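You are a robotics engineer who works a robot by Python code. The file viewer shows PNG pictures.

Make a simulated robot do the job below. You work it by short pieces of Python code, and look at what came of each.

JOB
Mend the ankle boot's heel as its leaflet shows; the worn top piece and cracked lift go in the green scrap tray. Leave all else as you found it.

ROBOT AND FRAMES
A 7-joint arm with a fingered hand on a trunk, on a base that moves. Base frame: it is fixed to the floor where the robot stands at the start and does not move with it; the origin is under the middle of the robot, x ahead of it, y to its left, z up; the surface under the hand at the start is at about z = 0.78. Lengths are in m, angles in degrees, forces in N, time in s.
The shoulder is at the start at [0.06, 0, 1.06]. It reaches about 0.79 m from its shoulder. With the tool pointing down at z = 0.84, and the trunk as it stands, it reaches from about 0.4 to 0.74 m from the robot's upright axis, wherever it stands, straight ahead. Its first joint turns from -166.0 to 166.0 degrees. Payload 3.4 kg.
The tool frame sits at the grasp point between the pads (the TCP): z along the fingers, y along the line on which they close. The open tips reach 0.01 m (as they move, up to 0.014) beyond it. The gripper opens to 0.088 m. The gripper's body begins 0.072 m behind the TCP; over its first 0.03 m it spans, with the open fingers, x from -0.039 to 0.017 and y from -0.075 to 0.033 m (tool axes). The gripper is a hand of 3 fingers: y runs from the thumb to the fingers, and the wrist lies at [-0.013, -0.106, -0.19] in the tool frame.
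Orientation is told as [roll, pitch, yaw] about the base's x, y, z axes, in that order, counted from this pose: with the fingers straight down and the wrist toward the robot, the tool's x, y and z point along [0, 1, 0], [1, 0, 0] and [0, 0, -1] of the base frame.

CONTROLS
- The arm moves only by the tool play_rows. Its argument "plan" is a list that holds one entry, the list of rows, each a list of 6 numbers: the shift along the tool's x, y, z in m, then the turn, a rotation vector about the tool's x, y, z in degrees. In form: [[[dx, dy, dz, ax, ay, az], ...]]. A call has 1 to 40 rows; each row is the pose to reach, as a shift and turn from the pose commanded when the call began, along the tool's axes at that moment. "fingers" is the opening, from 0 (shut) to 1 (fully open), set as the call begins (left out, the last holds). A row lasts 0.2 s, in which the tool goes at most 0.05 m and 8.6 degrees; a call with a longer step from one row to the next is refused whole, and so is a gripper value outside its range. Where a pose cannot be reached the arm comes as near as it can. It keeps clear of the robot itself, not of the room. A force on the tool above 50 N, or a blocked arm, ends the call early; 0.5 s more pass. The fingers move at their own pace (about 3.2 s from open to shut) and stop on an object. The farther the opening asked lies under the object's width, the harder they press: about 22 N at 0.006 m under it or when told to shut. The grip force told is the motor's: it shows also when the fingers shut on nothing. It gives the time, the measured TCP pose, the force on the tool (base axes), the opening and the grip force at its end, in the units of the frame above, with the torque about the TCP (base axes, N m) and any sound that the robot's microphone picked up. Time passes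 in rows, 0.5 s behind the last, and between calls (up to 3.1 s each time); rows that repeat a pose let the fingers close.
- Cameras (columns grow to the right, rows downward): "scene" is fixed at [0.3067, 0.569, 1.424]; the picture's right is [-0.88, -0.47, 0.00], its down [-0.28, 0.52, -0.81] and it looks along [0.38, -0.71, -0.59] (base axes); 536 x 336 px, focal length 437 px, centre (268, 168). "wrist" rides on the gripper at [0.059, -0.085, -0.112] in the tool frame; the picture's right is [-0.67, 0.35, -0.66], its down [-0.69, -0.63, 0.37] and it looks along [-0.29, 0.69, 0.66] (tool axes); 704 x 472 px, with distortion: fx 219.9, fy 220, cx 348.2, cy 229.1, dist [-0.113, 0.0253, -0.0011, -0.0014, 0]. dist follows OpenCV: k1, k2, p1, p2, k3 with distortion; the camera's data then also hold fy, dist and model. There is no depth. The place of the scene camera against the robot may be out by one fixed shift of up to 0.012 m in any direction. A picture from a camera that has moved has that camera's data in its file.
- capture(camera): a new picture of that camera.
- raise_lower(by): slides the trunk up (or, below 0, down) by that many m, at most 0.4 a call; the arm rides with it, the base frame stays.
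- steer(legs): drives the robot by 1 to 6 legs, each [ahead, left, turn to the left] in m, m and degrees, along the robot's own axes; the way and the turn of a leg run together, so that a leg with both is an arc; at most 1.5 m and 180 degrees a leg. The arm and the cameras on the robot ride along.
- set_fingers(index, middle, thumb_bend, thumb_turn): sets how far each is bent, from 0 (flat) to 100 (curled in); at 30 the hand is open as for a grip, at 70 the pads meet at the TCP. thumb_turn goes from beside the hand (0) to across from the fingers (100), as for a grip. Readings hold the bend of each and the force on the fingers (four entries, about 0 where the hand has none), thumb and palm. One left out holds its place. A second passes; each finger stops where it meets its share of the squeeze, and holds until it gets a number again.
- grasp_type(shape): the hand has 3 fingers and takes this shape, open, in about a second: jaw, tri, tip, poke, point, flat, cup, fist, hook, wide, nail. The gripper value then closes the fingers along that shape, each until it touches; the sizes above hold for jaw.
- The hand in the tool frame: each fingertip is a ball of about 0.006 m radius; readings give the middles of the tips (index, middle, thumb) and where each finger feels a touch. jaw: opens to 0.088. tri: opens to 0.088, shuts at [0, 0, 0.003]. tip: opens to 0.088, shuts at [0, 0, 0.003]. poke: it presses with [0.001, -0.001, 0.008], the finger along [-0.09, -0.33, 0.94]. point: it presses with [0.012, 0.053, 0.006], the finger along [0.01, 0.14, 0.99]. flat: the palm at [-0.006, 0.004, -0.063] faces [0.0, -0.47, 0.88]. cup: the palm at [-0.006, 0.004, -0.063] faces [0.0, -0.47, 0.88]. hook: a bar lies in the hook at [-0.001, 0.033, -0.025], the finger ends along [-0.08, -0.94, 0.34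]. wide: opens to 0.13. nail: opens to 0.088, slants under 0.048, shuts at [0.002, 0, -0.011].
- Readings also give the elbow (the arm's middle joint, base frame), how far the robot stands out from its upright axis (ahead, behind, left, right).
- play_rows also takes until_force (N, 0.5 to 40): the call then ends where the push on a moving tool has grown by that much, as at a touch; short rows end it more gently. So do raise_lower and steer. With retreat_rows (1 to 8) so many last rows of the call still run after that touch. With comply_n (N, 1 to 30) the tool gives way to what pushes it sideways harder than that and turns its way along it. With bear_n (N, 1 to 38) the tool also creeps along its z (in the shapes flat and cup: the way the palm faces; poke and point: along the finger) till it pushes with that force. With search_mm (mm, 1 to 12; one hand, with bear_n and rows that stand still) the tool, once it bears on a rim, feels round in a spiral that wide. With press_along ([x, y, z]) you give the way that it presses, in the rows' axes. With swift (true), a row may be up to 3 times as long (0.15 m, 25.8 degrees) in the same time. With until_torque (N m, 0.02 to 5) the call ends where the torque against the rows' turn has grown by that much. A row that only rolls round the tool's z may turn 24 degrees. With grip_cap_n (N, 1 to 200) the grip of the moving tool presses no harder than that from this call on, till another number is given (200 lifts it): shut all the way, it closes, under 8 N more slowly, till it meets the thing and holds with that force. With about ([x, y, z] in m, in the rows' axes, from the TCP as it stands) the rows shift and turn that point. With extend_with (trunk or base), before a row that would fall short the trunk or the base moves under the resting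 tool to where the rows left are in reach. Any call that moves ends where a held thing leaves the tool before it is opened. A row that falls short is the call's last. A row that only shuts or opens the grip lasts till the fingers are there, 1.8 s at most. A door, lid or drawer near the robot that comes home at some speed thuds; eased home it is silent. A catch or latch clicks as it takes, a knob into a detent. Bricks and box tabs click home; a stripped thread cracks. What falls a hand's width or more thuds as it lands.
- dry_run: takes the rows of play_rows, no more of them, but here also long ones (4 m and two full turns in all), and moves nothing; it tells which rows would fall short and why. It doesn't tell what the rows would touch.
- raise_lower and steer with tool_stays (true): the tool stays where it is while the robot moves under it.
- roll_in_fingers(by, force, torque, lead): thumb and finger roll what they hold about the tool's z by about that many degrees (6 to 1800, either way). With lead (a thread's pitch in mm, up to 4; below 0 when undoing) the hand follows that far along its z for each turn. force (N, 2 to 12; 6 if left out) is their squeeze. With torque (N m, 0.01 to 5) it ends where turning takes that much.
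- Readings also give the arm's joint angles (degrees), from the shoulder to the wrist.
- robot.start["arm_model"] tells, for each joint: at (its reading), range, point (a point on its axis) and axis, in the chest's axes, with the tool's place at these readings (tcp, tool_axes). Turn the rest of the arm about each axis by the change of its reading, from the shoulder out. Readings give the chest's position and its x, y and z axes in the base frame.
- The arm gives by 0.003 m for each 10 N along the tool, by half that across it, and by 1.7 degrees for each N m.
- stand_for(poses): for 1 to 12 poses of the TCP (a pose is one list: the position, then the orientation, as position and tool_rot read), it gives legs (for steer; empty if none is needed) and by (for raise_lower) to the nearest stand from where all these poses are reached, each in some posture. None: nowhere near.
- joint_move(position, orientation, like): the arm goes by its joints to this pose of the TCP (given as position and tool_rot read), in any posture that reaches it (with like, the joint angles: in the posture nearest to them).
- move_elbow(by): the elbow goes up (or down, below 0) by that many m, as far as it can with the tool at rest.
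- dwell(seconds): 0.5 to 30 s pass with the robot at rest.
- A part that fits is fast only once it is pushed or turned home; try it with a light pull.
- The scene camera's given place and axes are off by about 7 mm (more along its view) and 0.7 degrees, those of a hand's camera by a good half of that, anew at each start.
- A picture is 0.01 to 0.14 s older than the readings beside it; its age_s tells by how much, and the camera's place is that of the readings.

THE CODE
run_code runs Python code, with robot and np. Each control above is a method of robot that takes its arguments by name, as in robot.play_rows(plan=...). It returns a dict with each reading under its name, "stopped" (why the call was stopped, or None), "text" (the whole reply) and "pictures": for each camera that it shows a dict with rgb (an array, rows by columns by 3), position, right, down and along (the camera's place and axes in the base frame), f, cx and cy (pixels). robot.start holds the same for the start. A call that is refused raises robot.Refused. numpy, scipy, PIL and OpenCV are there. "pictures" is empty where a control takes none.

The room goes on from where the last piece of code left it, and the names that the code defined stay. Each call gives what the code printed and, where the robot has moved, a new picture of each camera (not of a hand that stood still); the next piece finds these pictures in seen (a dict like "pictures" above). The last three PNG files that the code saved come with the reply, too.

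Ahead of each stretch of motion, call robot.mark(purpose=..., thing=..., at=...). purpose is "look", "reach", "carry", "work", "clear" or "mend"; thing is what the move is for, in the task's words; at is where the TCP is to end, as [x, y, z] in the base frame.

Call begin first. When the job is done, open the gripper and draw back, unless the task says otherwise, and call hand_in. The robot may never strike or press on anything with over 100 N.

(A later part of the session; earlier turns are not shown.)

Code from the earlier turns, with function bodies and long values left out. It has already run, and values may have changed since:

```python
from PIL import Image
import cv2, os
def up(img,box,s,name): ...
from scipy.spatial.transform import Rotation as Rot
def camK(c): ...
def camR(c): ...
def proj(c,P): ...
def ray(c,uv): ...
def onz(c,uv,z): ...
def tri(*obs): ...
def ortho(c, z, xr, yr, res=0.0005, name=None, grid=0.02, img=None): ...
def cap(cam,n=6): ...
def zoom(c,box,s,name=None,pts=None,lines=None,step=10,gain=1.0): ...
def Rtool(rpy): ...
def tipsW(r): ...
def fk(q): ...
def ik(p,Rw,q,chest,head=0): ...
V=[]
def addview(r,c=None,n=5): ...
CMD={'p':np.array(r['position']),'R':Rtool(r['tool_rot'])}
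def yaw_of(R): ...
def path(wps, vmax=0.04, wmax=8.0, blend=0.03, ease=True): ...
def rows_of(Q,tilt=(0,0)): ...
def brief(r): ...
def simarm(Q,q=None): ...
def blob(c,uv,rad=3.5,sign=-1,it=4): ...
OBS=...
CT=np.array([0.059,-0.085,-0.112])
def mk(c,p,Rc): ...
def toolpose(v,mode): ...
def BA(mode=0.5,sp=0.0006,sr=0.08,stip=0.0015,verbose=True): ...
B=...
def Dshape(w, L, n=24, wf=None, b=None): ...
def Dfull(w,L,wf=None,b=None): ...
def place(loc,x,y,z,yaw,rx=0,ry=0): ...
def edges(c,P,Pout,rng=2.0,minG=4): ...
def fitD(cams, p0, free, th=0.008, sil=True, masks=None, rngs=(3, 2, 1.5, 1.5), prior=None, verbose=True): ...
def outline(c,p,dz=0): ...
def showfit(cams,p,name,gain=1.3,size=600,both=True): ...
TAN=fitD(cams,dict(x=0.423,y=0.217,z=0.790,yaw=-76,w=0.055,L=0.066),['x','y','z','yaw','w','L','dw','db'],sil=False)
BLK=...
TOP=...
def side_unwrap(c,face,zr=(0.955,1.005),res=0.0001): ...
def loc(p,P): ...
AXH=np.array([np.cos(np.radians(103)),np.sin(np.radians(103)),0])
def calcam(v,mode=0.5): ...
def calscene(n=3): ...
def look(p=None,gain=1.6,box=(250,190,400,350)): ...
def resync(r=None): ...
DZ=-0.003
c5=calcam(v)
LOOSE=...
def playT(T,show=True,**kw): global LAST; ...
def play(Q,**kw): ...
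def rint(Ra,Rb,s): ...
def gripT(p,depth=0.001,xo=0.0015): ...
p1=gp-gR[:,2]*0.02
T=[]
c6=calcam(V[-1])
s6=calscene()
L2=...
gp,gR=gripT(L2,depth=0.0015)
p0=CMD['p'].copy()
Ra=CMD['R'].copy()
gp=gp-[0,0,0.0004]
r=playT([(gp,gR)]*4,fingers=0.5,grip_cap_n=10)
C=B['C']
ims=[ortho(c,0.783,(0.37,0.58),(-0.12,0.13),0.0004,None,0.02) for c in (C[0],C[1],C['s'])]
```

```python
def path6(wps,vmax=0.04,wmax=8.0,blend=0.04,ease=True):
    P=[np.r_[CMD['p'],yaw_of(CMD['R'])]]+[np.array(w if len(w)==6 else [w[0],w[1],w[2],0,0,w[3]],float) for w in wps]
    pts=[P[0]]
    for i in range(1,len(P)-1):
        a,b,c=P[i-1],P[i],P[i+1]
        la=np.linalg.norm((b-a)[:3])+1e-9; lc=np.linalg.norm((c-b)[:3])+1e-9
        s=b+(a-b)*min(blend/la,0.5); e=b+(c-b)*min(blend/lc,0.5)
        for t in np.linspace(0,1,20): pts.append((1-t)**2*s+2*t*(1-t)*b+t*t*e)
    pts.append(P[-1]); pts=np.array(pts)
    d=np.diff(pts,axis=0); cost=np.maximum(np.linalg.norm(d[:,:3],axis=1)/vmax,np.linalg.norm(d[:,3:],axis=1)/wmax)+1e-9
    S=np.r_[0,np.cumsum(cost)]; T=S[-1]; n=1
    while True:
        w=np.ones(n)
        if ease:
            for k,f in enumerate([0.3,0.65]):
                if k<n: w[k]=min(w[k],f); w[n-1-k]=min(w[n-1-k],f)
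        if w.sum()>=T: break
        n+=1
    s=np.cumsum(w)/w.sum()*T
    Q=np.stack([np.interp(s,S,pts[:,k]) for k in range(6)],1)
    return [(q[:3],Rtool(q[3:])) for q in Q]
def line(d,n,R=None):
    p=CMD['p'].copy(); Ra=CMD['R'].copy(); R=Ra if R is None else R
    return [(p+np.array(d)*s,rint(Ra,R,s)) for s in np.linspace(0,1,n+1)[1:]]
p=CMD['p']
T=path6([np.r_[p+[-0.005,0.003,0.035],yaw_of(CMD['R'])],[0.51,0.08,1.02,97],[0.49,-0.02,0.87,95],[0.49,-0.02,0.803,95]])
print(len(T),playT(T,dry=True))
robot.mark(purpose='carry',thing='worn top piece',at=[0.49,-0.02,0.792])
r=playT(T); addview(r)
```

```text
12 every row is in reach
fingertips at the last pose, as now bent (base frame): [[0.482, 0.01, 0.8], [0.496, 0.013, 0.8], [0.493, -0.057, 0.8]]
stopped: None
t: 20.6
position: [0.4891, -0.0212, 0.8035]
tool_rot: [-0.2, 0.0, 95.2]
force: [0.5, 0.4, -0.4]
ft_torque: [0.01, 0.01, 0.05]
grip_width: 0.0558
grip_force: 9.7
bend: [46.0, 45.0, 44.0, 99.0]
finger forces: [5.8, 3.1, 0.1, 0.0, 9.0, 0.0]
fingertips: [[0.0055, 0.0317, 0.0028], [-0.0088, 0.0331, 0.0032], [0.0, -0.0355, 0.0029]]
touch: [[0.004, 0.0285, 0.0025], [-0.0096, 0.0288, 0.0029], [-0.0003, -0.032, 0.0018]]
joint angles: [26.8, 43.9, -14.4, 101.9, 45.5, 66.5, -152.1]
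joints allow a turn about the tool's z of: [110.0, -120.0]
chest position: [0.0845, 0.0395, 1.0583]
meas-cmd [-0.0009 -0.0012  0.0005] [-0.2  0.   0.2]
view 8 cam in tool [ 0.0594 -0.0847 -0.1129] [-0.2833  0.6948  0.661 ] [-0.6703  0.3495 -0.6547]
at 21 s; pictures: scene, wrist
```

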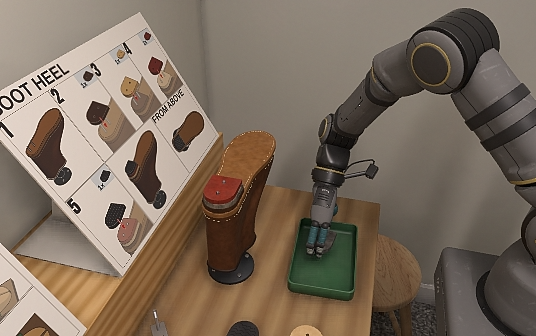

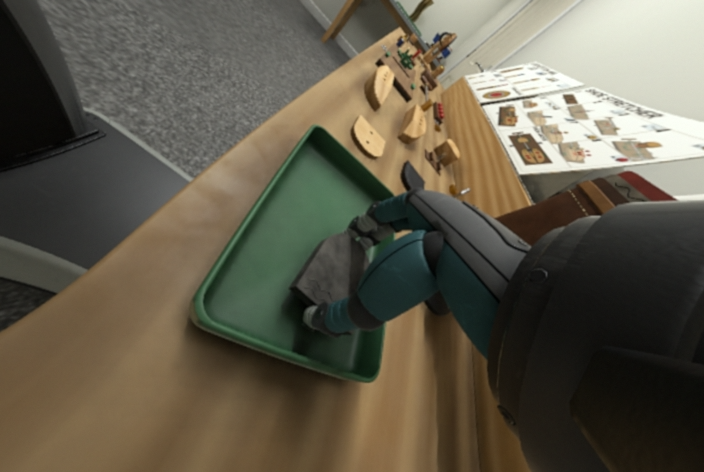

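```python
r=playT(line([0,0,-0.015],8),until_force=2.0); addview(r)
robot.mark(purpose='clear',thing='worn top piece',at=[float(x) for x in CMD['p']])
r=playT(line([0,0,0.001],2),fingers=0.84); addview(r)
zoom(V[-1],(250,190,400,350),6,'a.png',gain=1.8); zoom(V[-2],(250,190,400,350),6,'b.png',gain=1.8)
```

```text
stopped: stopped in row 7: the force on the tool changed by as much as was asked; the commanded pose now lies on the row's line, as far along as the tool got
t: 22.6
position: [0.4887, -0.021, 0.7942]
tool_rot: [-0.2, -0.1, 95.2]
force: [-0.3, -0.4, 1.3]
ft_torque: [0.06, 0.01, -0.02]
grip_width: 0.0558
grip_force: 10.4
bend: [46.0, 45.0, 44.0, 99.0]
finger forces: [5.7, 4.3, 0.0, 0.0, 9.1, 0.0]
fingertips: [[0.0055, 0.0317, 0.0028], [-0.0101, 0.0319, 0.0032], [0.0, -0.0355, 0.0029]]
touch: [[0.0038, 0.029, 0.0028], [-0.0081, 0.0301, 0.0051], [0.0005, -0.0323, 0.0023]]
joint angles: [27.3, 45.3, -13.9, 101.6, 46.0, 65.5, -153.0]
joints allow a turn about the tool's z of: [110.0, -120.0]
chest position: [0.0845, 0.0395, 1.0582]
stopped in row 7: the force on the tool changed by as much as was asked; the commanded pose now lies on the row's line, as far along as the tool got
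meas-cmd [-0.0013 -0.001   0.0062] [-0.2 -0.1  0.2]
view 9 cam in tool [ 0.0585 -0.0868 -0.1128] [-0.2851  0.6942  0.6609] [-0.6704  0.3484 -0.6551]
stopped: None
t: 23.9
position: [0.4894, -0.0207, 0.7944]
tool_rot: [-0.1, 0.0, 95.2]
force: [-0.2, 0.4, -0.2]
ft_torque: [-0.03, -0.03, 0.02]
grip_width: 0.0739
grip_force: 0.0
bend: [36.0, 37.0, 37.0, 98.0]
finger forces: [0.0, 0.0, 0.1, 0.1, 0.0, 0.0]
fingertips: [[0.0058, 0.0431, 0.0036], [-0.01, 0.0424, 0.0023], [0.0006, -0.0442, 0.0019]]
joint angles: [27.2, 45.2, -13.9, 101.6, 45.9, 65.5, -152.7]
joints allow a turn about the tool's z of: [110.0, -120.0]
chest position: [0.0846, 0.0395, 1.0583]
meas-cmd [ 0.0007  0.0003 -0.0008] [0.1 0.1 0. ]
view 10 cam in tool [ 0.0592 -0.0847 -0.1121] [-0.2848  0.6941  0.6611] [-0.6698  0.3493 -0.6553]
at 24 s; pictures: scene, wrist, a.png, b.png
```

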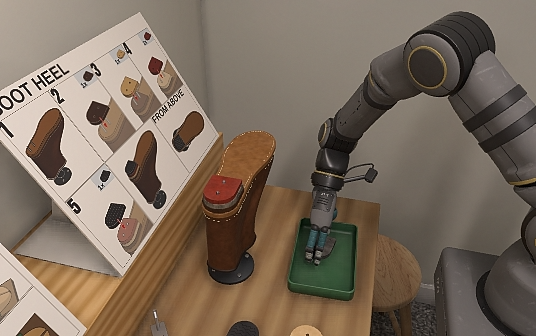

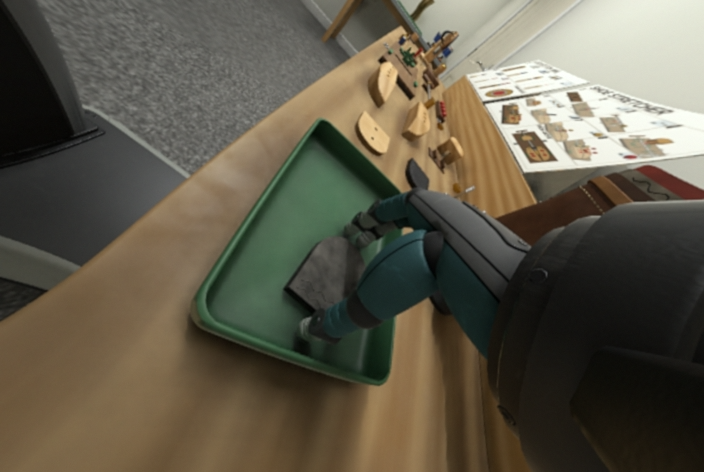

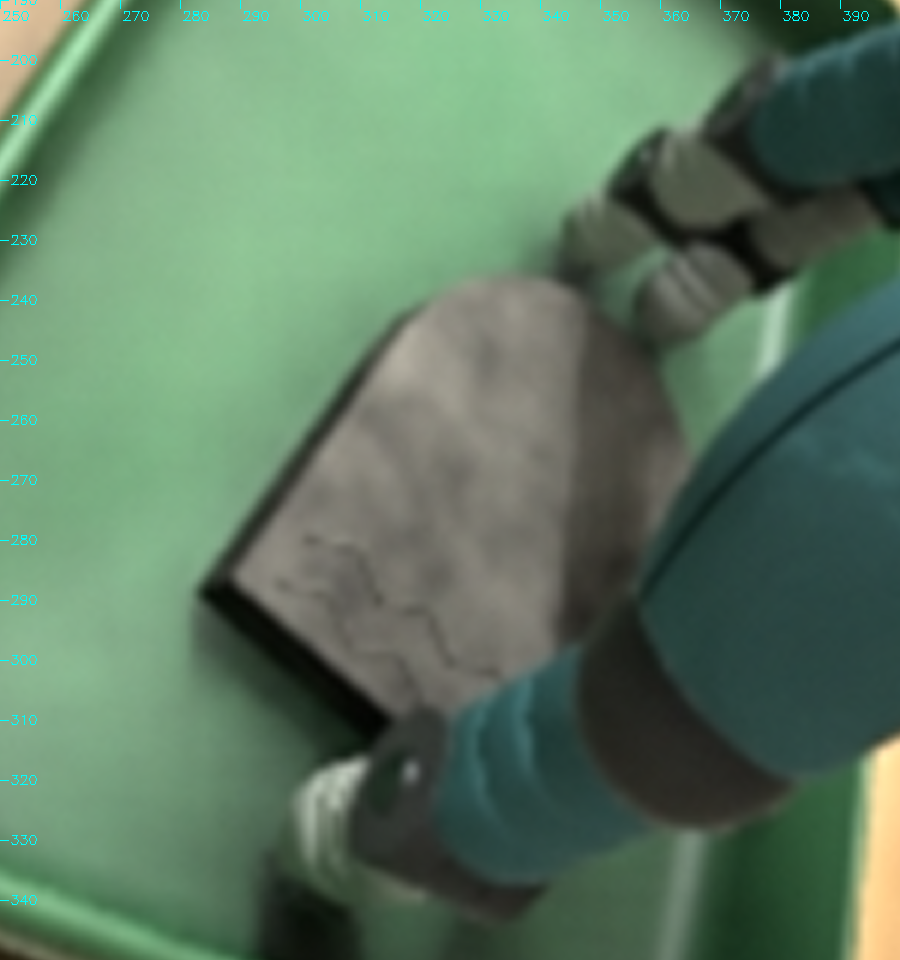

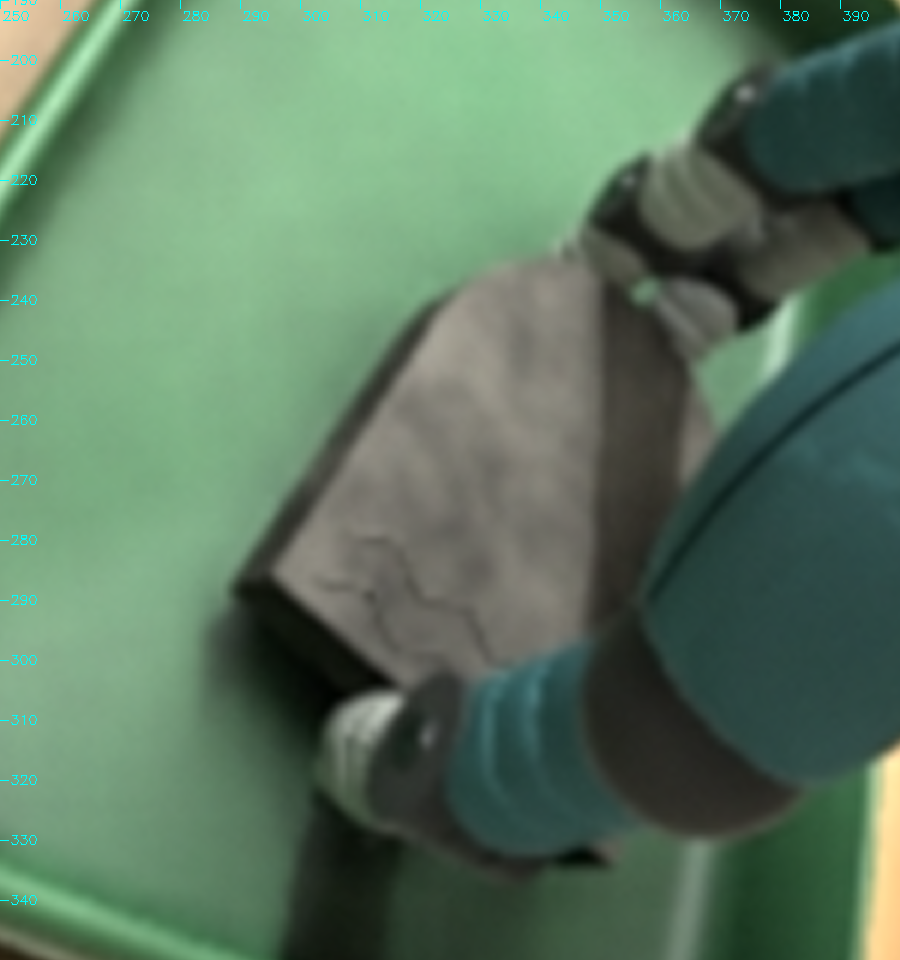

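```python
def occl(uv,l=None):
    # outside thumb and fingers (grip opening)
    poly=np.array([(296,312),(300,302),(320,296),(345,288),(356,268),(368,252),(352,250),(340,236),(340,215),(704,150),(704,472),(480,472),(440,300),(380,325),(345,345),(296,345)],np.float32)
    return np.array([cv2.pointPolygonTest(poly,(float(u),float(v)),False)<0 for u,v in uv])
c10=calcam(V[10])
P10=fitD([c10],dict(x=0.4925,y=-0.053,z=0.792,yaw=95,w=0.05,L=0.0615),['x','y','z','yaw'],rngs=(4,3,2,1.5),masks=[occl]); showfit([c10],P10,'a.png',size=800,gain=1.8)
# patch matching of planar tie points into the later views
X=dict((k,v+[0,0,DZ]) for k,v in B['X'].items())
Lp=np.array([X[k] for k in ('cross','icon','ar2','ar5','lh1','lh2','p2a','p2b','T')]); nL=np.linalg.svd(Lp-Lp.mean(0))[2][2]
def patch(c,P,n,h,N=41):
    e1=np.cross(n,[0,1,0.01]); e1/=np.linalg.norm(e1); e2=np.cross(n,e1); t=np.linspace(-h,h,N); A,Bq=np.meshgrid(t,t)
    uv=proj(c,(P+A[...,None]*e1+Bq[...,None]*e2).reshape(-1,3)).reshape(N,N,2).astype(np.float32)
    if uv.min()<2 or uv[...,0].max()>700 or uv[...,1].max()>468: return None,e1,e2
    return cv2.remap(c['fl'].mean(2),uv[...,0],uv[...,1],cv2.INTER_CUBIC),e1,e2
def track(k,ref,cref,c,n,h):
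    P=X[k]; v=ray(cref,OBS[k][ref]); P=cref['position']+v*((P-cref['position'])@n)/(v@n)
    a,e1,e2=patch(cref,P,n,h,41); b,_,_=patch(c,P,n,h*1.75,71)
    if a is None or b is None: return None
    m=cv2.matchTemplate(b,a,cv2.TM_CCOEFF_NORMED); j,i=np.unravel_index(m.argmax(),m.shape)
    if m.max()<0.85 or min(i,j)==0 or max(i,j)==30: return None
    di=0.5*(m[j,i-1]-m[j,i+1])/(m[j,i-1]-2*m[j,i]+m[j,i+1]); dj=0.5*(m[j-1,i]-m[j+1,i])/(m[j-1,i]-2*m[j,i]+m[j+1,i])
    return tuple(proj(c,P+(e1*(i+di-15)+e2*(j+dj-15))*h/20)[0])
for nm,uv in dict(g1=(246.5,136.8),g2=(253.4,132.3),g3=(260.4,128.6)).items():
    OBS[nm]={2:tuple(blob(V[2],uv,2.5))}; X[nm]=onz(B['C'][2],OBS[nm][2],X['h1'][2])
def trackall(i):
    c=calcam(V[i]); got=[]
    for k,n,h in [(k,np.array([0,0,1.]),0.006) for k in ('tanA','tanB','h1','h2','h3','g1','g2','g3','disc')]+[(k,nL,0.012) for k in ('icon','p2a','p2b','T','cross')]:
        uv=track(k,2,B['C'][2],c,n,h)
        if uv is not None: OBS[k][i]=uv; got.append(k)
    return got
for i in range(3,11): print(i,trackall(i))
Bold=B
for mode in (0,1,0.5):
    Bn=BA(mode,stip=0.004,verbose=(mode==0.5)); print({k:Bn['X'][k] for k in ('tanA','tanB','heelc')})
```

```text
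{'dw': 0.0, 'db': 0.0, 'rx': 0.0, 'ry': 0.0, 'th': 0.008, 'x': 0.4931, 'y': -0.0518, 'z': 0.7914, 'yaw': 93.3726, 'w': 0.05, 'L': 0.0615} rms 0.18 22
3 ['tanA', 'tanB', 'h1', 'h2', 'h3', 'g1', 'g2', 'g3']
4 ['tanA', 'tanB', 'h1', 'h2', 'h3', 'g1', 'g2', 'g3']
5 ['tanA', 'tanB', 'h1', 'h2', 'h3', 'g1', 'g2', 'g3']
6 ['tanA', 'tanB', 'h1', 'h2', 'h3', 'g1', 'g2', 'g3', 'disc', 'icon', 'p2a', 'cross']
7 ['tanA', 'tanB', 'h1', 'h2', 'h3', 'g1', 'g2', 'g3', 'disc', 'p2a']
8 ['tanB']
9 ['tanB']
10 ['tanB']
mode 0 cost 31.1 rms px 0.1262197282570992 cam dt [-0.0004  0.0006 -0.0041] +- [0.0007 0.0006 0.0015] dr [-0.0919  0.1835  0.3328] scene [-0.0143  0.0068 -0.0002] [-0.3345 -0.2316 -0.1521]
{'tanA': array([0.4271, 0.2027, 0.7891]), 'tanB': array([0.4341, 0.1739, 0.7882]), 'heelc': array([0.6032, 0.0869, 0.9978])}
mode 1 cost 33.5 rms px 0.12486260364720805 cam dt [ 0.0004  0.0007 -0.0027] +- [0.0007 0.0006 0.0015] dr [0.0033 0.1193 0.3107] scene [-0.0158  0.0072 -0.0009] [-0.394 -0.197 -0.121]
{'tanA': array([0.4256, 0.2023, 0.7876]), 'tanB': array([0.4328, 0.1734, 0.7871]), 'heelc': array([0.6018, 0.0868, 0.9974])}
mode 0.5 cost 28.1 rms px 0.12313616790600128 cam dt [ 0.      0.0006 -0.0034] +- [0.0007 0.0006 0.0015] dr [-0.0447  0.1508  0.3322] scene [-0.015   0.007  -0.0006] [-0.3616 -0.2167 -0.1444]
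tip offs [[0.0014096394061862546, -0.0005258289468434116, 0.0015383200180467847], [1.1899825827192131e-05, -0.0006094398286954592, 0.0021389414134679982], [0.00014095219981358323, -0.001425803952608896, 0.001001412434000093]]
dv [[ 0.31 -0.2   0.29  0.02 -0.04  0.02]
 [-0.49  0.17  0.06 -0.01  0.05  0.  ]
 [ 0.15  0.29  0.05 -0.01 -0.09 -0.02]
 [ 0.18 -0.26 -0.08 -0.02 -0.01 -0.01]
 [ 0.16 -0.1  -0.16 -0.02 -0.02  0.  ]
 [-0.39 -0.2   0.09 -0.01  0.03  0.04]
 [ 0.09 -0.07 -0.52  0.02  0.02 -0.02]
 [ 0.03  0.17 -0.15  0.04  0.04 -0.02]
 [ 0.51  0.02  0.03  0.   -0.   -0.03]
 [-0.41  0.01  0.04  0.    0.    0.02]
 [-0.1   0.14  0.33  0.02  0.01  0.  ]]
{'tanA': array([0.4264, 0.2025, 0.7883]), 'tanB': array([0.4335, 0.1737, 0.7876]), 'heelc': array([0.6025, 0.0868, 0.9976])}
at 24 s; pictures: a.png
```

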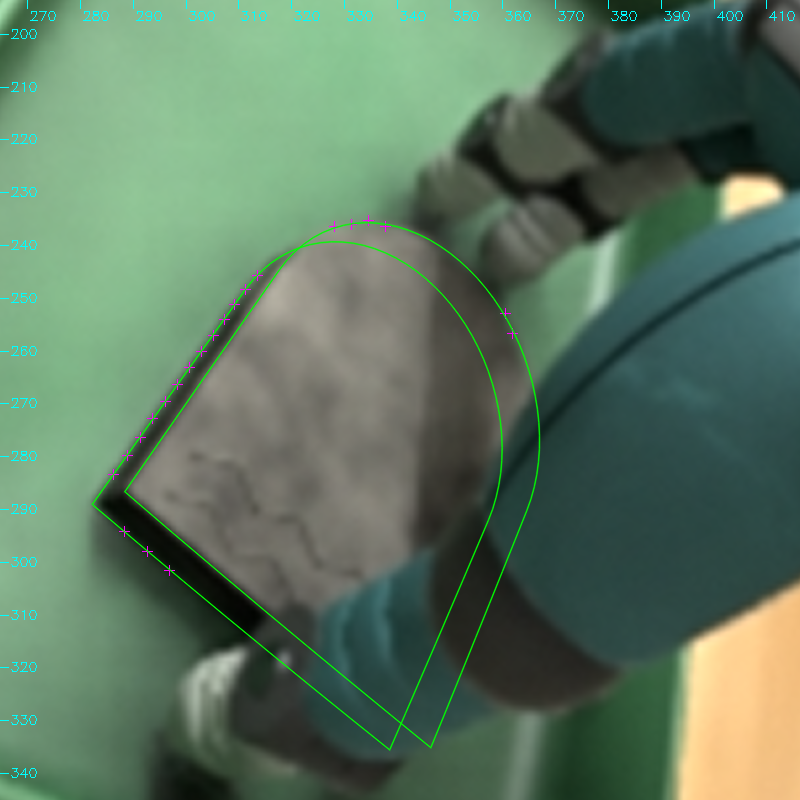

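```python
def gauge(Bn,dzc=-0.0026):
    d=dzc-(Bn['ct'][2]-CT[2]); Bn['ct']=Bn['ct']+[0,0,d]
    for k in Bn['C']: Bn['C'][k]['position']=Bn['C'][k]['position']-[0,0,d]
    for k in Bn['X']: Bn['X'][k]=Bn['X'][k]-[0,0,d]
    return Bn
B=gauge(Bn); X=dict(B['X']); C=B['C']
def strip(p): return {k:x for k,x in p.items() if k!='E'}
TOP=fitD([C[0],C[1],C[2],C[3],C['s']],strip(TOP),['x','y','z','yaw','w','L'],sil=False,rngs=(2,1.5,1.2,1.2),masks=[None,None,occl,occl,None])
TAN=fitD([C[i] for i in (0,1,2,3,6)],dict(strip(TAN),dw=0,db=0),['x','y','z','yaw','w','L'],sil=False)
BLK=fitD([C[i] for i in (0,1,2,3,6)],dict(strip(BLK),dw=0,db=0),['x','y','z','yaw','w','L','th'])
O=np.array([TOP['x'],TOP['y'],0])
RED=dict(strip(TOP),z=TOP['z']-0.008,w=0.0524,L=0.0628,yaw=103)
gp,gR=gripT(RED,depth=0.0015,xo=0.0015); print(gp)
OFF=np.array([0.002,0.0008,0.0])
p=CMD['p']; h=gp-OFF
T=path6([[p[0],p[1],0.87,95.2],[0.51,0.08,1.04,101],[h[0],h[1],1.04,103.3],[h[0],h[1],1.015,103.3]])
print(len(T),playT(T,dry=True))
robot.mark(purpose='reach',thing='red lift',at=[float(x) for x in gp])
r=playT(T,fingers=0.87); addview(r); c11,s11=look(RED)
```

```text
{'dw': 0.0, 'db': 0.0, 'rx': 0.0, 'ry': 0.0, 'th': 0.008, 'x': 0.6277, 'y': 0.0925, 'z': 0.9974, 'yaw': 103.5656, 'w': 0.0509, 'L': 0.0615} rms 0.46 238
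{'dw': 0.0, 'db': 0.0, 'rx': 0.0, 'ry': 0.0, 'th': 0.008, 'x': 0.4225, 'y': 0.2179, 'z': 0.7878, 'yaw': -75.9748, 'w': 0.0549, 'L': 0.0644} rms 0.15 300
{'dw': 0.0, 'db': 0.0, 'rx': 0.0, 'ry': 0.0, 'th': 0.0076, 'x': 0.522, 'y': 0.2572, 'z': 0.788, 'yaw': -83.4841, 'w': 0.05, 'L': 0.062} rms 0.16 278
[0.6193 0.1221 0.9879]
12 every row is in reach
fingertips at the last pose, as now bent (base frame): [[0.603, 0.162, 1.011], [0.619, 0.165, 1.011], [0.629, 0.079, 1.012]]
stopped: None
t: 27.0
position: [0.6193, 0.1223, 1.0137]
tool_rot: [0.2, 0.3, 103.1]
force: [0.1, -0.6, 0.0]
ft_torque: [-0.04, 0.01, 0.01]
grip_width: 0.0767
grip_force: 0.1
bend: [35.0, 35.0, 36.0, 98.0]
finger forces: [0.0, 0.1, 0.0, 0.0, 0.0, 0.0]
fingertips: [[0.0055, 0.0435, 0.0036], [-0.0098, 0.0445, 0.0031], [-0.0004, -0.0453, 0.0021]]
joint angles: [11.3, 42.7, -9.5, 58.3, 40.9, 92.9, -111.9]
joints allow a turn about the tool's z of: [220.0, -20.0]
chest position: [0.0847, 0.0398, 1.0577]
meas-cmd [ 0.002   0.001  -0.0013] [ 0.2  0.3 -0.2]
view 11 cam in tool [ 0.0606 -0.0856 -0.1121] [-0.2851  0.6953  0.6599] [-0.6692  0.3484 -0.6563]
tips in heel frame [[0.0744, 0.0063, 0.0125], [0.0753, -0.009, 0.0129], [-0.0144, 0.0011, 0.0144]]
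at 27 s; pictures: scene, wrist, a.png, b.png
```

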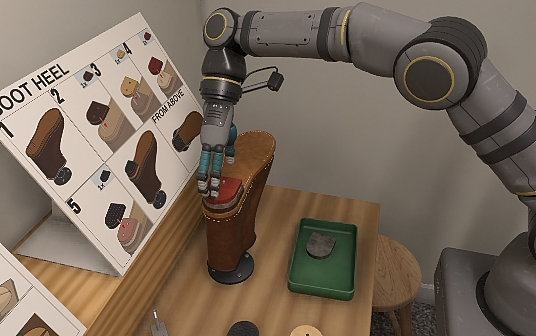

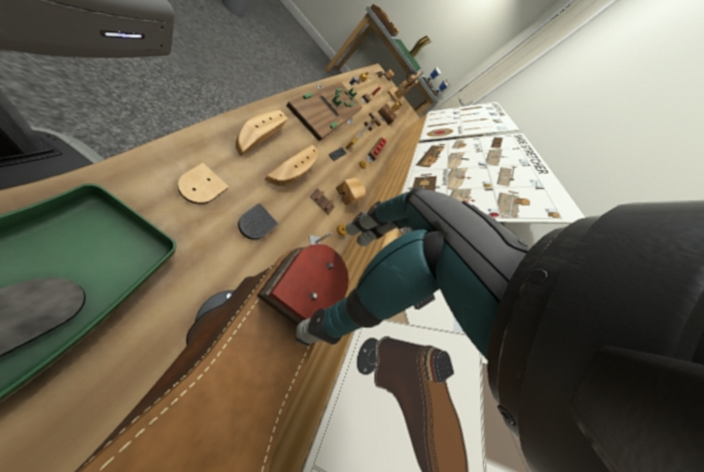

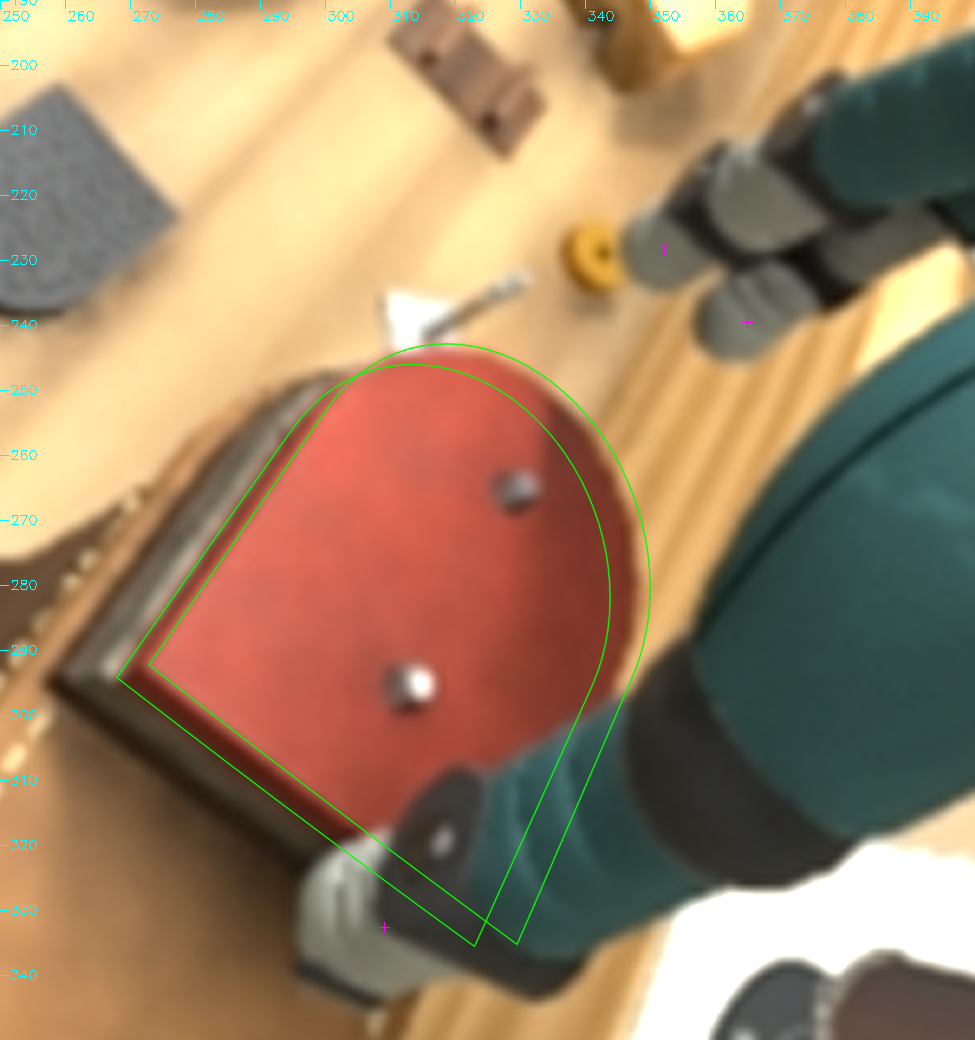

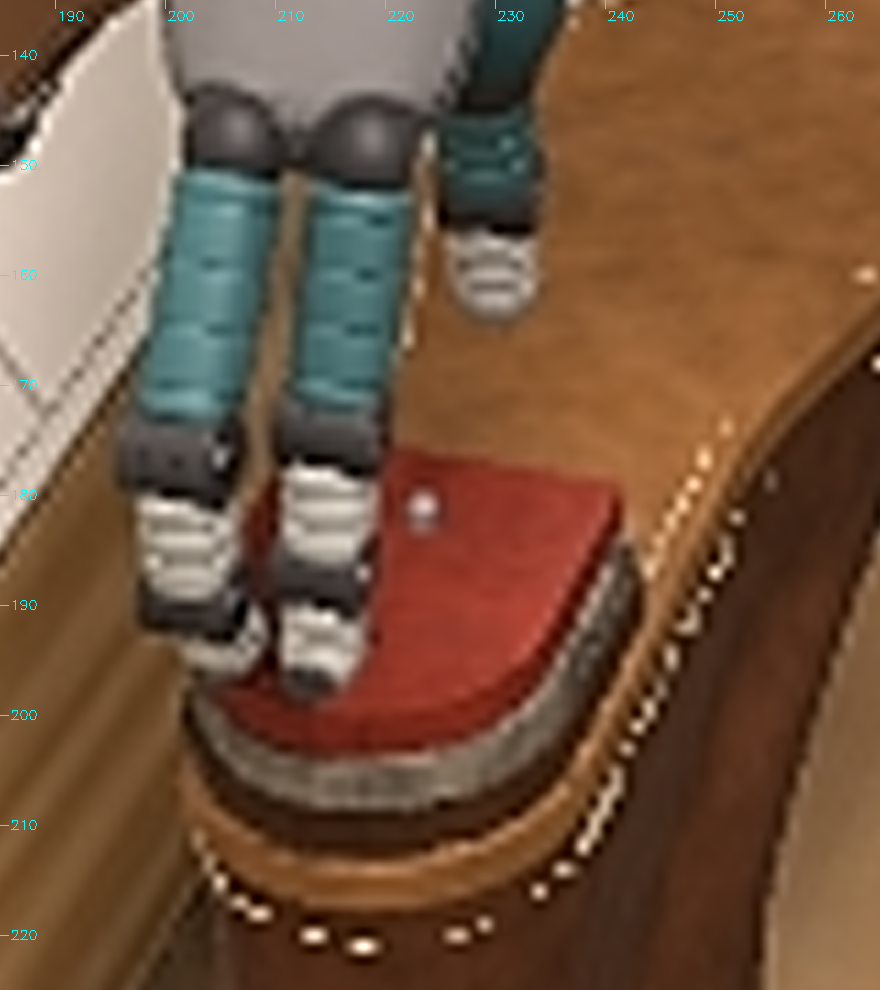

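```python
def tool_of(v,p,mode=0.5):
    tp,Rw=toolpose(v,mode); Rp=Rot.from_euler('xyz',[p.get('rx',0),p.get('ry',0),p['yaw']],degrees=True).as_matrix()
    return Rw.T@(np.array([p['x'],p['y'],p['z']])-tp)
R1=fitD([c11],RED,['x','y','z','yaw'],sil=False,masks=[occl]); print(loc(TOP,[R1['x'],R1['y'],R1['z']]))
R2=fitD([c11,C[5],C[6],s11],RED,['x','y','z','yaw','w','L'],sil=False,rngs=(2.5,2,1.5,1.2),masks=[occl,lambda uv,l:(uv[:,1]>270)&(uv[:,1]-uv[:,0]>-30),lambda uv,l:(uv[:,1]>298)&(uv[:,0]<292),lambda uv,l:uv[:,0]>222]); print(loc(TOP,[R2['x'],R2['y'],R2['z']]))
showfit([c11,C[5],C[6],s11],R2,'a.png',size=480,gain=1.6)
TOP2=fitD([C[2],C[3],C[4],C['s']],dict(strip(TOP),w=0.05,L=0.0618),['x','y','z','yaw'],sil=False,rngs=(2,1.5,1.2,1.2),masks=[occl,occl,occl,None]);showfit([C[2],C[3],C[4],C['s']],TOP2,'b.png',size=480,gain=1.6)
```

```text
{'dw': 0.0, 'db': 0.0, 'rx': 0.0, 'ry': 0.0, 'th': 0.008, 'x': 0.6279, 'y': 0.0929, 'z': 0.9871, 'yaw': 103.1362, 'w': 0.0524, 'L': 0.0628} rms 0.22 37
[ 0.0003 -0.0003 -0.0104]
{'dw': 0.0, 'db': 0.0, 'rx': 0.0, 'ry': 0.0, 'th': 0.008, 'x': 0.6278, 'y': 0.0925, 'z': 0.9873, 'yaw': 103.1363, 'w': 0.0521, 'L': 0.0631} rms 0.36 101
[-0.0001 -0.0001 -0.0101]
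{'dw': 0.0, 'db': 0.0, 'rx': 0.0, 'ry': 0.0, 'th': 0.008, 'x': 0.6274, 'y': 0.0926, 'z': 0.9975, 'yaw': 103.4478, 'w': 0.05, 'L': 0.0618} rms 0.47 148
at 27 s; pictures: a.png, b.png
```

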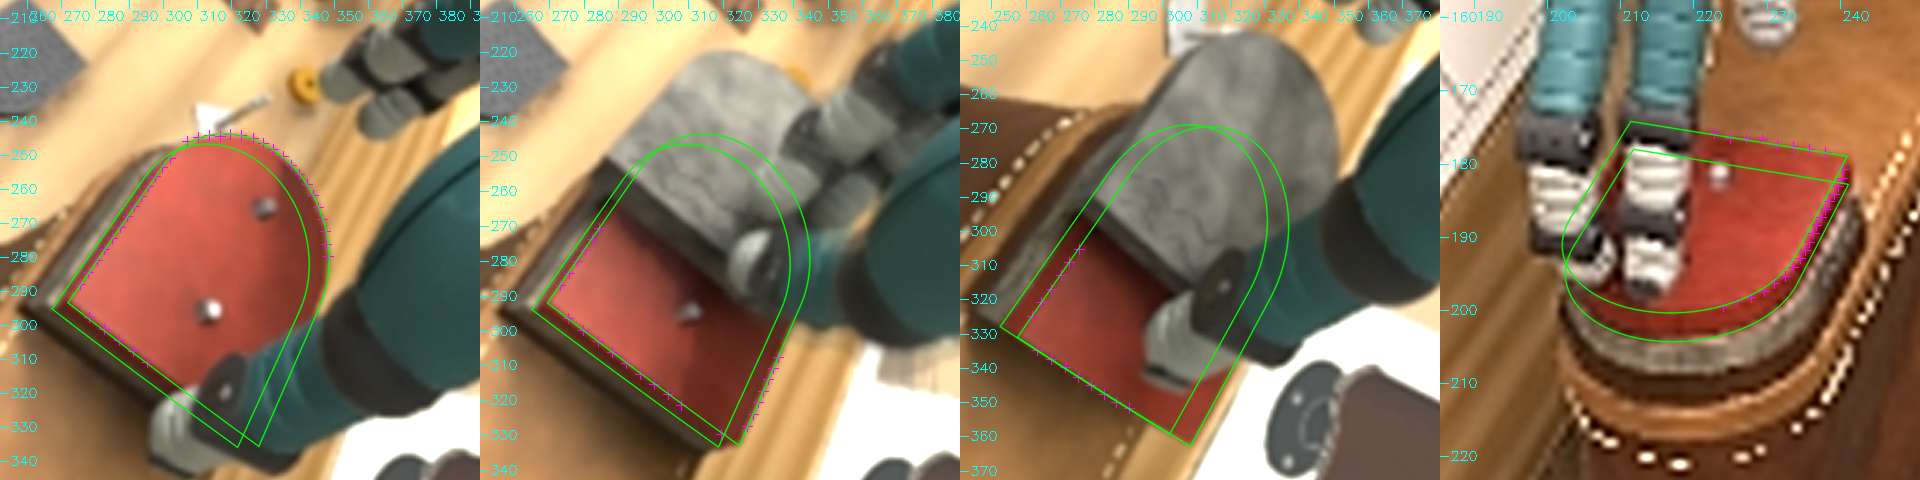

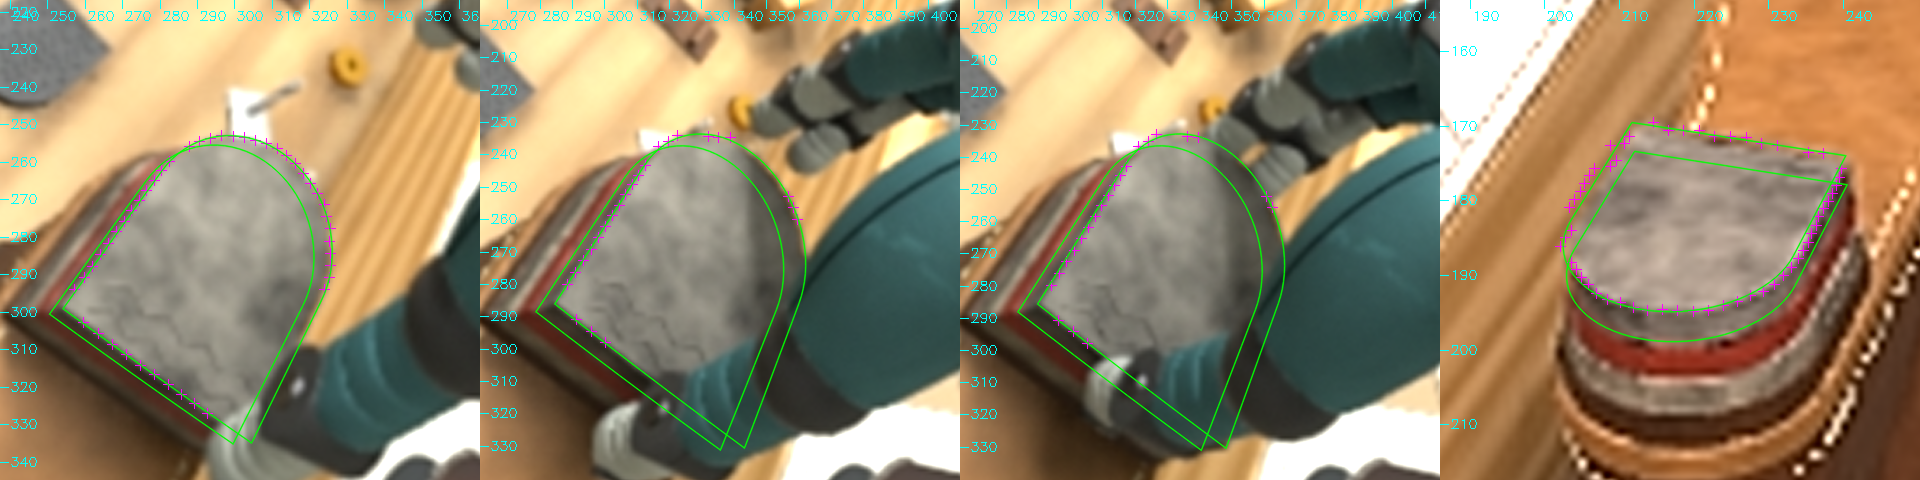

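```python
RED=dict(strip(R2),z=0.9878,w=0.0523,L=0.0631); HY=103.15
gp,gR=gripT(RED,depth=0.0013,xo=0.0015)
def meas(v=None): return toolpose(V[-1] if v is None else v,0.5)
d=gp-meas()[0]; print(gp,d)
robot.mark(purpose='reach',thing='red lift',at=[float(x) for x in gp])
p=CMD['p'].copy(); r=playT([(p+d*s,CMD['R']) for s in (0.25,0.6,0.87,1)],fingers=0.82); addview(r); c,s=look(RED); print(meas()[0]-gp)
Rr=fitD([c],RED,['x','y','z','yaw'],sil=False,masks=[occl]); print(tool_of(V[-1],Rr))
```

```text
[0.6193 0.1222 0.9865] [ 0.0008  0.0002 -0.0274]
stopped: None
t: 28.2
position: [0.6206, 0.1222, 0.9868]
tool_rot: [0.3, 0.3, 103.1]
force: [0.0, -0.6, -0.4]
ft_torque: [0.01, -0.01, 0.01]
grip_width: 0.074
grip_force: 0.1
bend: [37.0, 37.0, 36.0, 98.0]
finger forces: [0.0, 0.0, 0.0, 0.1, 0.0, 0.0]
fingertips: [[0.0064, 0.0428, 0.0036], [-0.0104, 0.0418, 0.0028], [0.0003, -0.0428, 0.0021]]
joint angles: [11.5, 44.2, -9.1, 60.8, 40.8, 89.8, -114.2]
joints allow a turn about the tool's z of: [230.0, -30.0]
chest position: [0.0848, 0.0398, 1.0577]
meas-cmd [ 0.0025  0.0007 -0.0008] [ 0.3  0.3 -0.2]
view 12 cam in tool [ 0.0604 -0.0861 -0.1115] [-0.2869  0.695   0.6593] [-0.669   0.3473 -0.6572]
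tips in heel frame [[0.0733, 0.006, -0.0144], [0.0722, -0.0108, -0.0137], [-0.0123, 0.0006, -0.0125]]
[ 0.0008 -0.0005  0.0002]
{'dw': 0.0, 'db': 0.0, 'rx': 0.0, 'ry': 0.0, 'th': 0.008, 'x': 0.6276, 'y': 0.0932, 'z': 0.9868, 'yaw': 103.0196, 'w': 0.0523, 'L': 0.0631} rms 0.1 21
[-0.0008 -0.0294  0.    ]
at 28 s; pictures: scene, wrist, a.png, b.png
```

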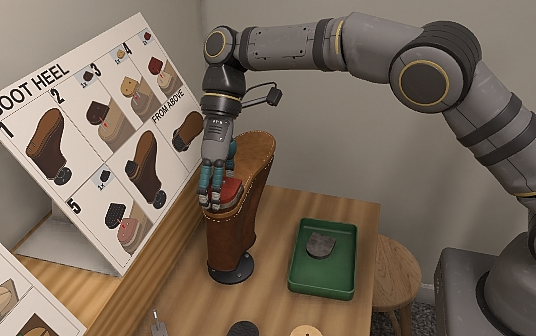

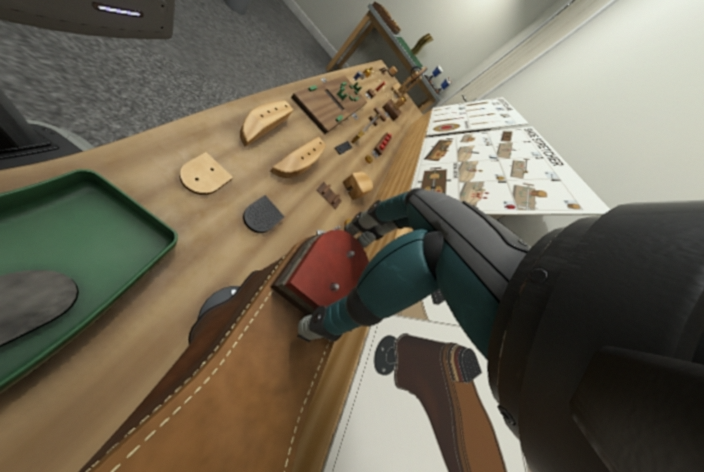

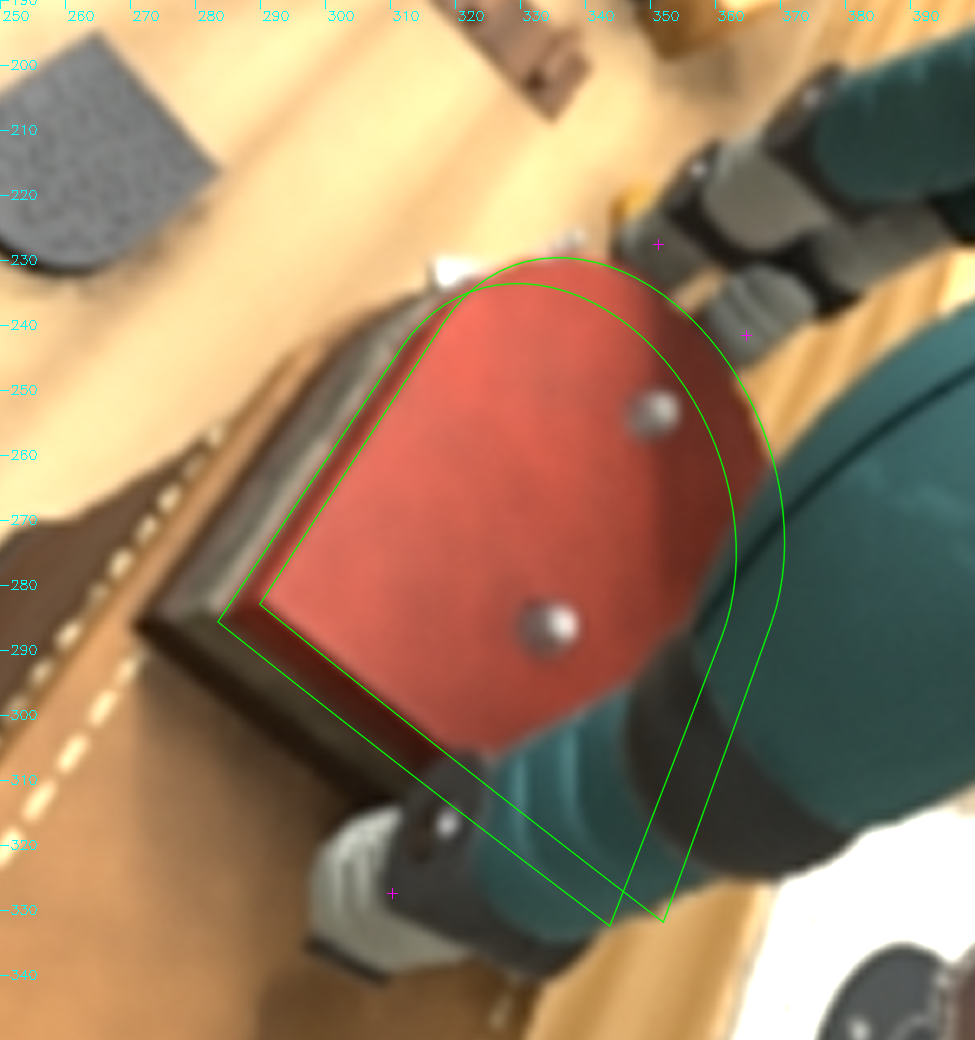

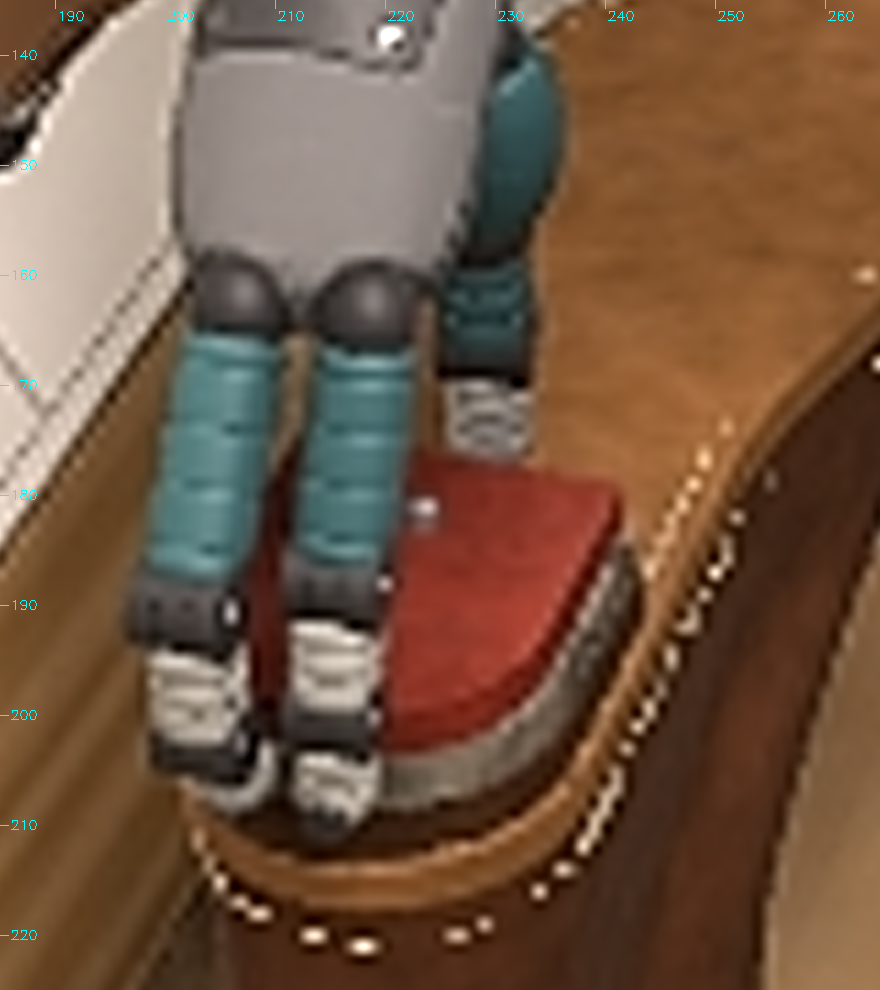

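```python
p=CMD['p']+AXH*0.001+[0,0,-0.001]
r=playT([(p,CMD['R'])]*4,fingers=0.58,grip_cap_n=18); addview(r); c,s=look(RED); G_RED=(p.copy(),CMD['R'].copy(),len(V)-1)
Rr=fitD([c],RED,['x','y','z','yaw'],sil=False,masks=[occl]); print(tool_of(V[-1],Rr))
```

```text
stopped: None
t: 29.3
position: [0.6198, 0.1219, 0.9865]
tool_rot: [0.2, 0.3, 103.0]
force: [0.4, -0.8, 3.0]
mean force: [0.06, -0.15, 2.06]
ft_torque: [-0.01, 0.04, -0.03]
grip_width: 0.0603
grip_force: 17.9
bend: [44.0, 44.0, 43.0, 99.0]
finger forces: [10.0, 4.2, 0.0, 0.1, 14.3, 0.0]
fingertips: [[0.005, 0.035, 0.0043], [-0.0102, 0.0344, 0.0029], [-0.0004, -0.0356, 0.0032]]
touch: [[0.0049, 0.0319, 0.0051], [-0.0077, 0.0309, 0.0042], [-0.0003, -0.0312, 0.0042]]
joint angles: [11.4, 44.0, -9.0, 61.1, 40.8, 89.5, -114.2]
joints allow a turn about the tool's z of: [230.0, -30.0]
chest position: [0.0846, 0.0397, 1.0578]
meas-cmd [ 0.0019 -0.0006 -0.0001] [ 0.2  0.3 -0.3]
view 13 cam in tool [ 0.0597 -0.0838 -0.1131] [-0.2848  0.6958  0.6594] [-0.6683  0.3491 -0.657 ]
tips in heel frame [[0.0654, 0.0054, -0.0154], [0.0647, -0.0098, -0.014], [-0.0052, 0.0007, -0.0139]]
{'dw': 0.0, 'db': 0.0, 'rx': 0.0, 'ry': 0.0, 'th': 0.008, 'x': 0.6274, 'y': 0.0938, 'z': 0.9879, 'yaw': 103.7906, 'w': 0.0523, 'L': 0.0631} rms 0.24 22
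[-0.0014 -0.0299 -0.0006]
at 29 s; pictures: scene, wrist, a.png, b.png
```

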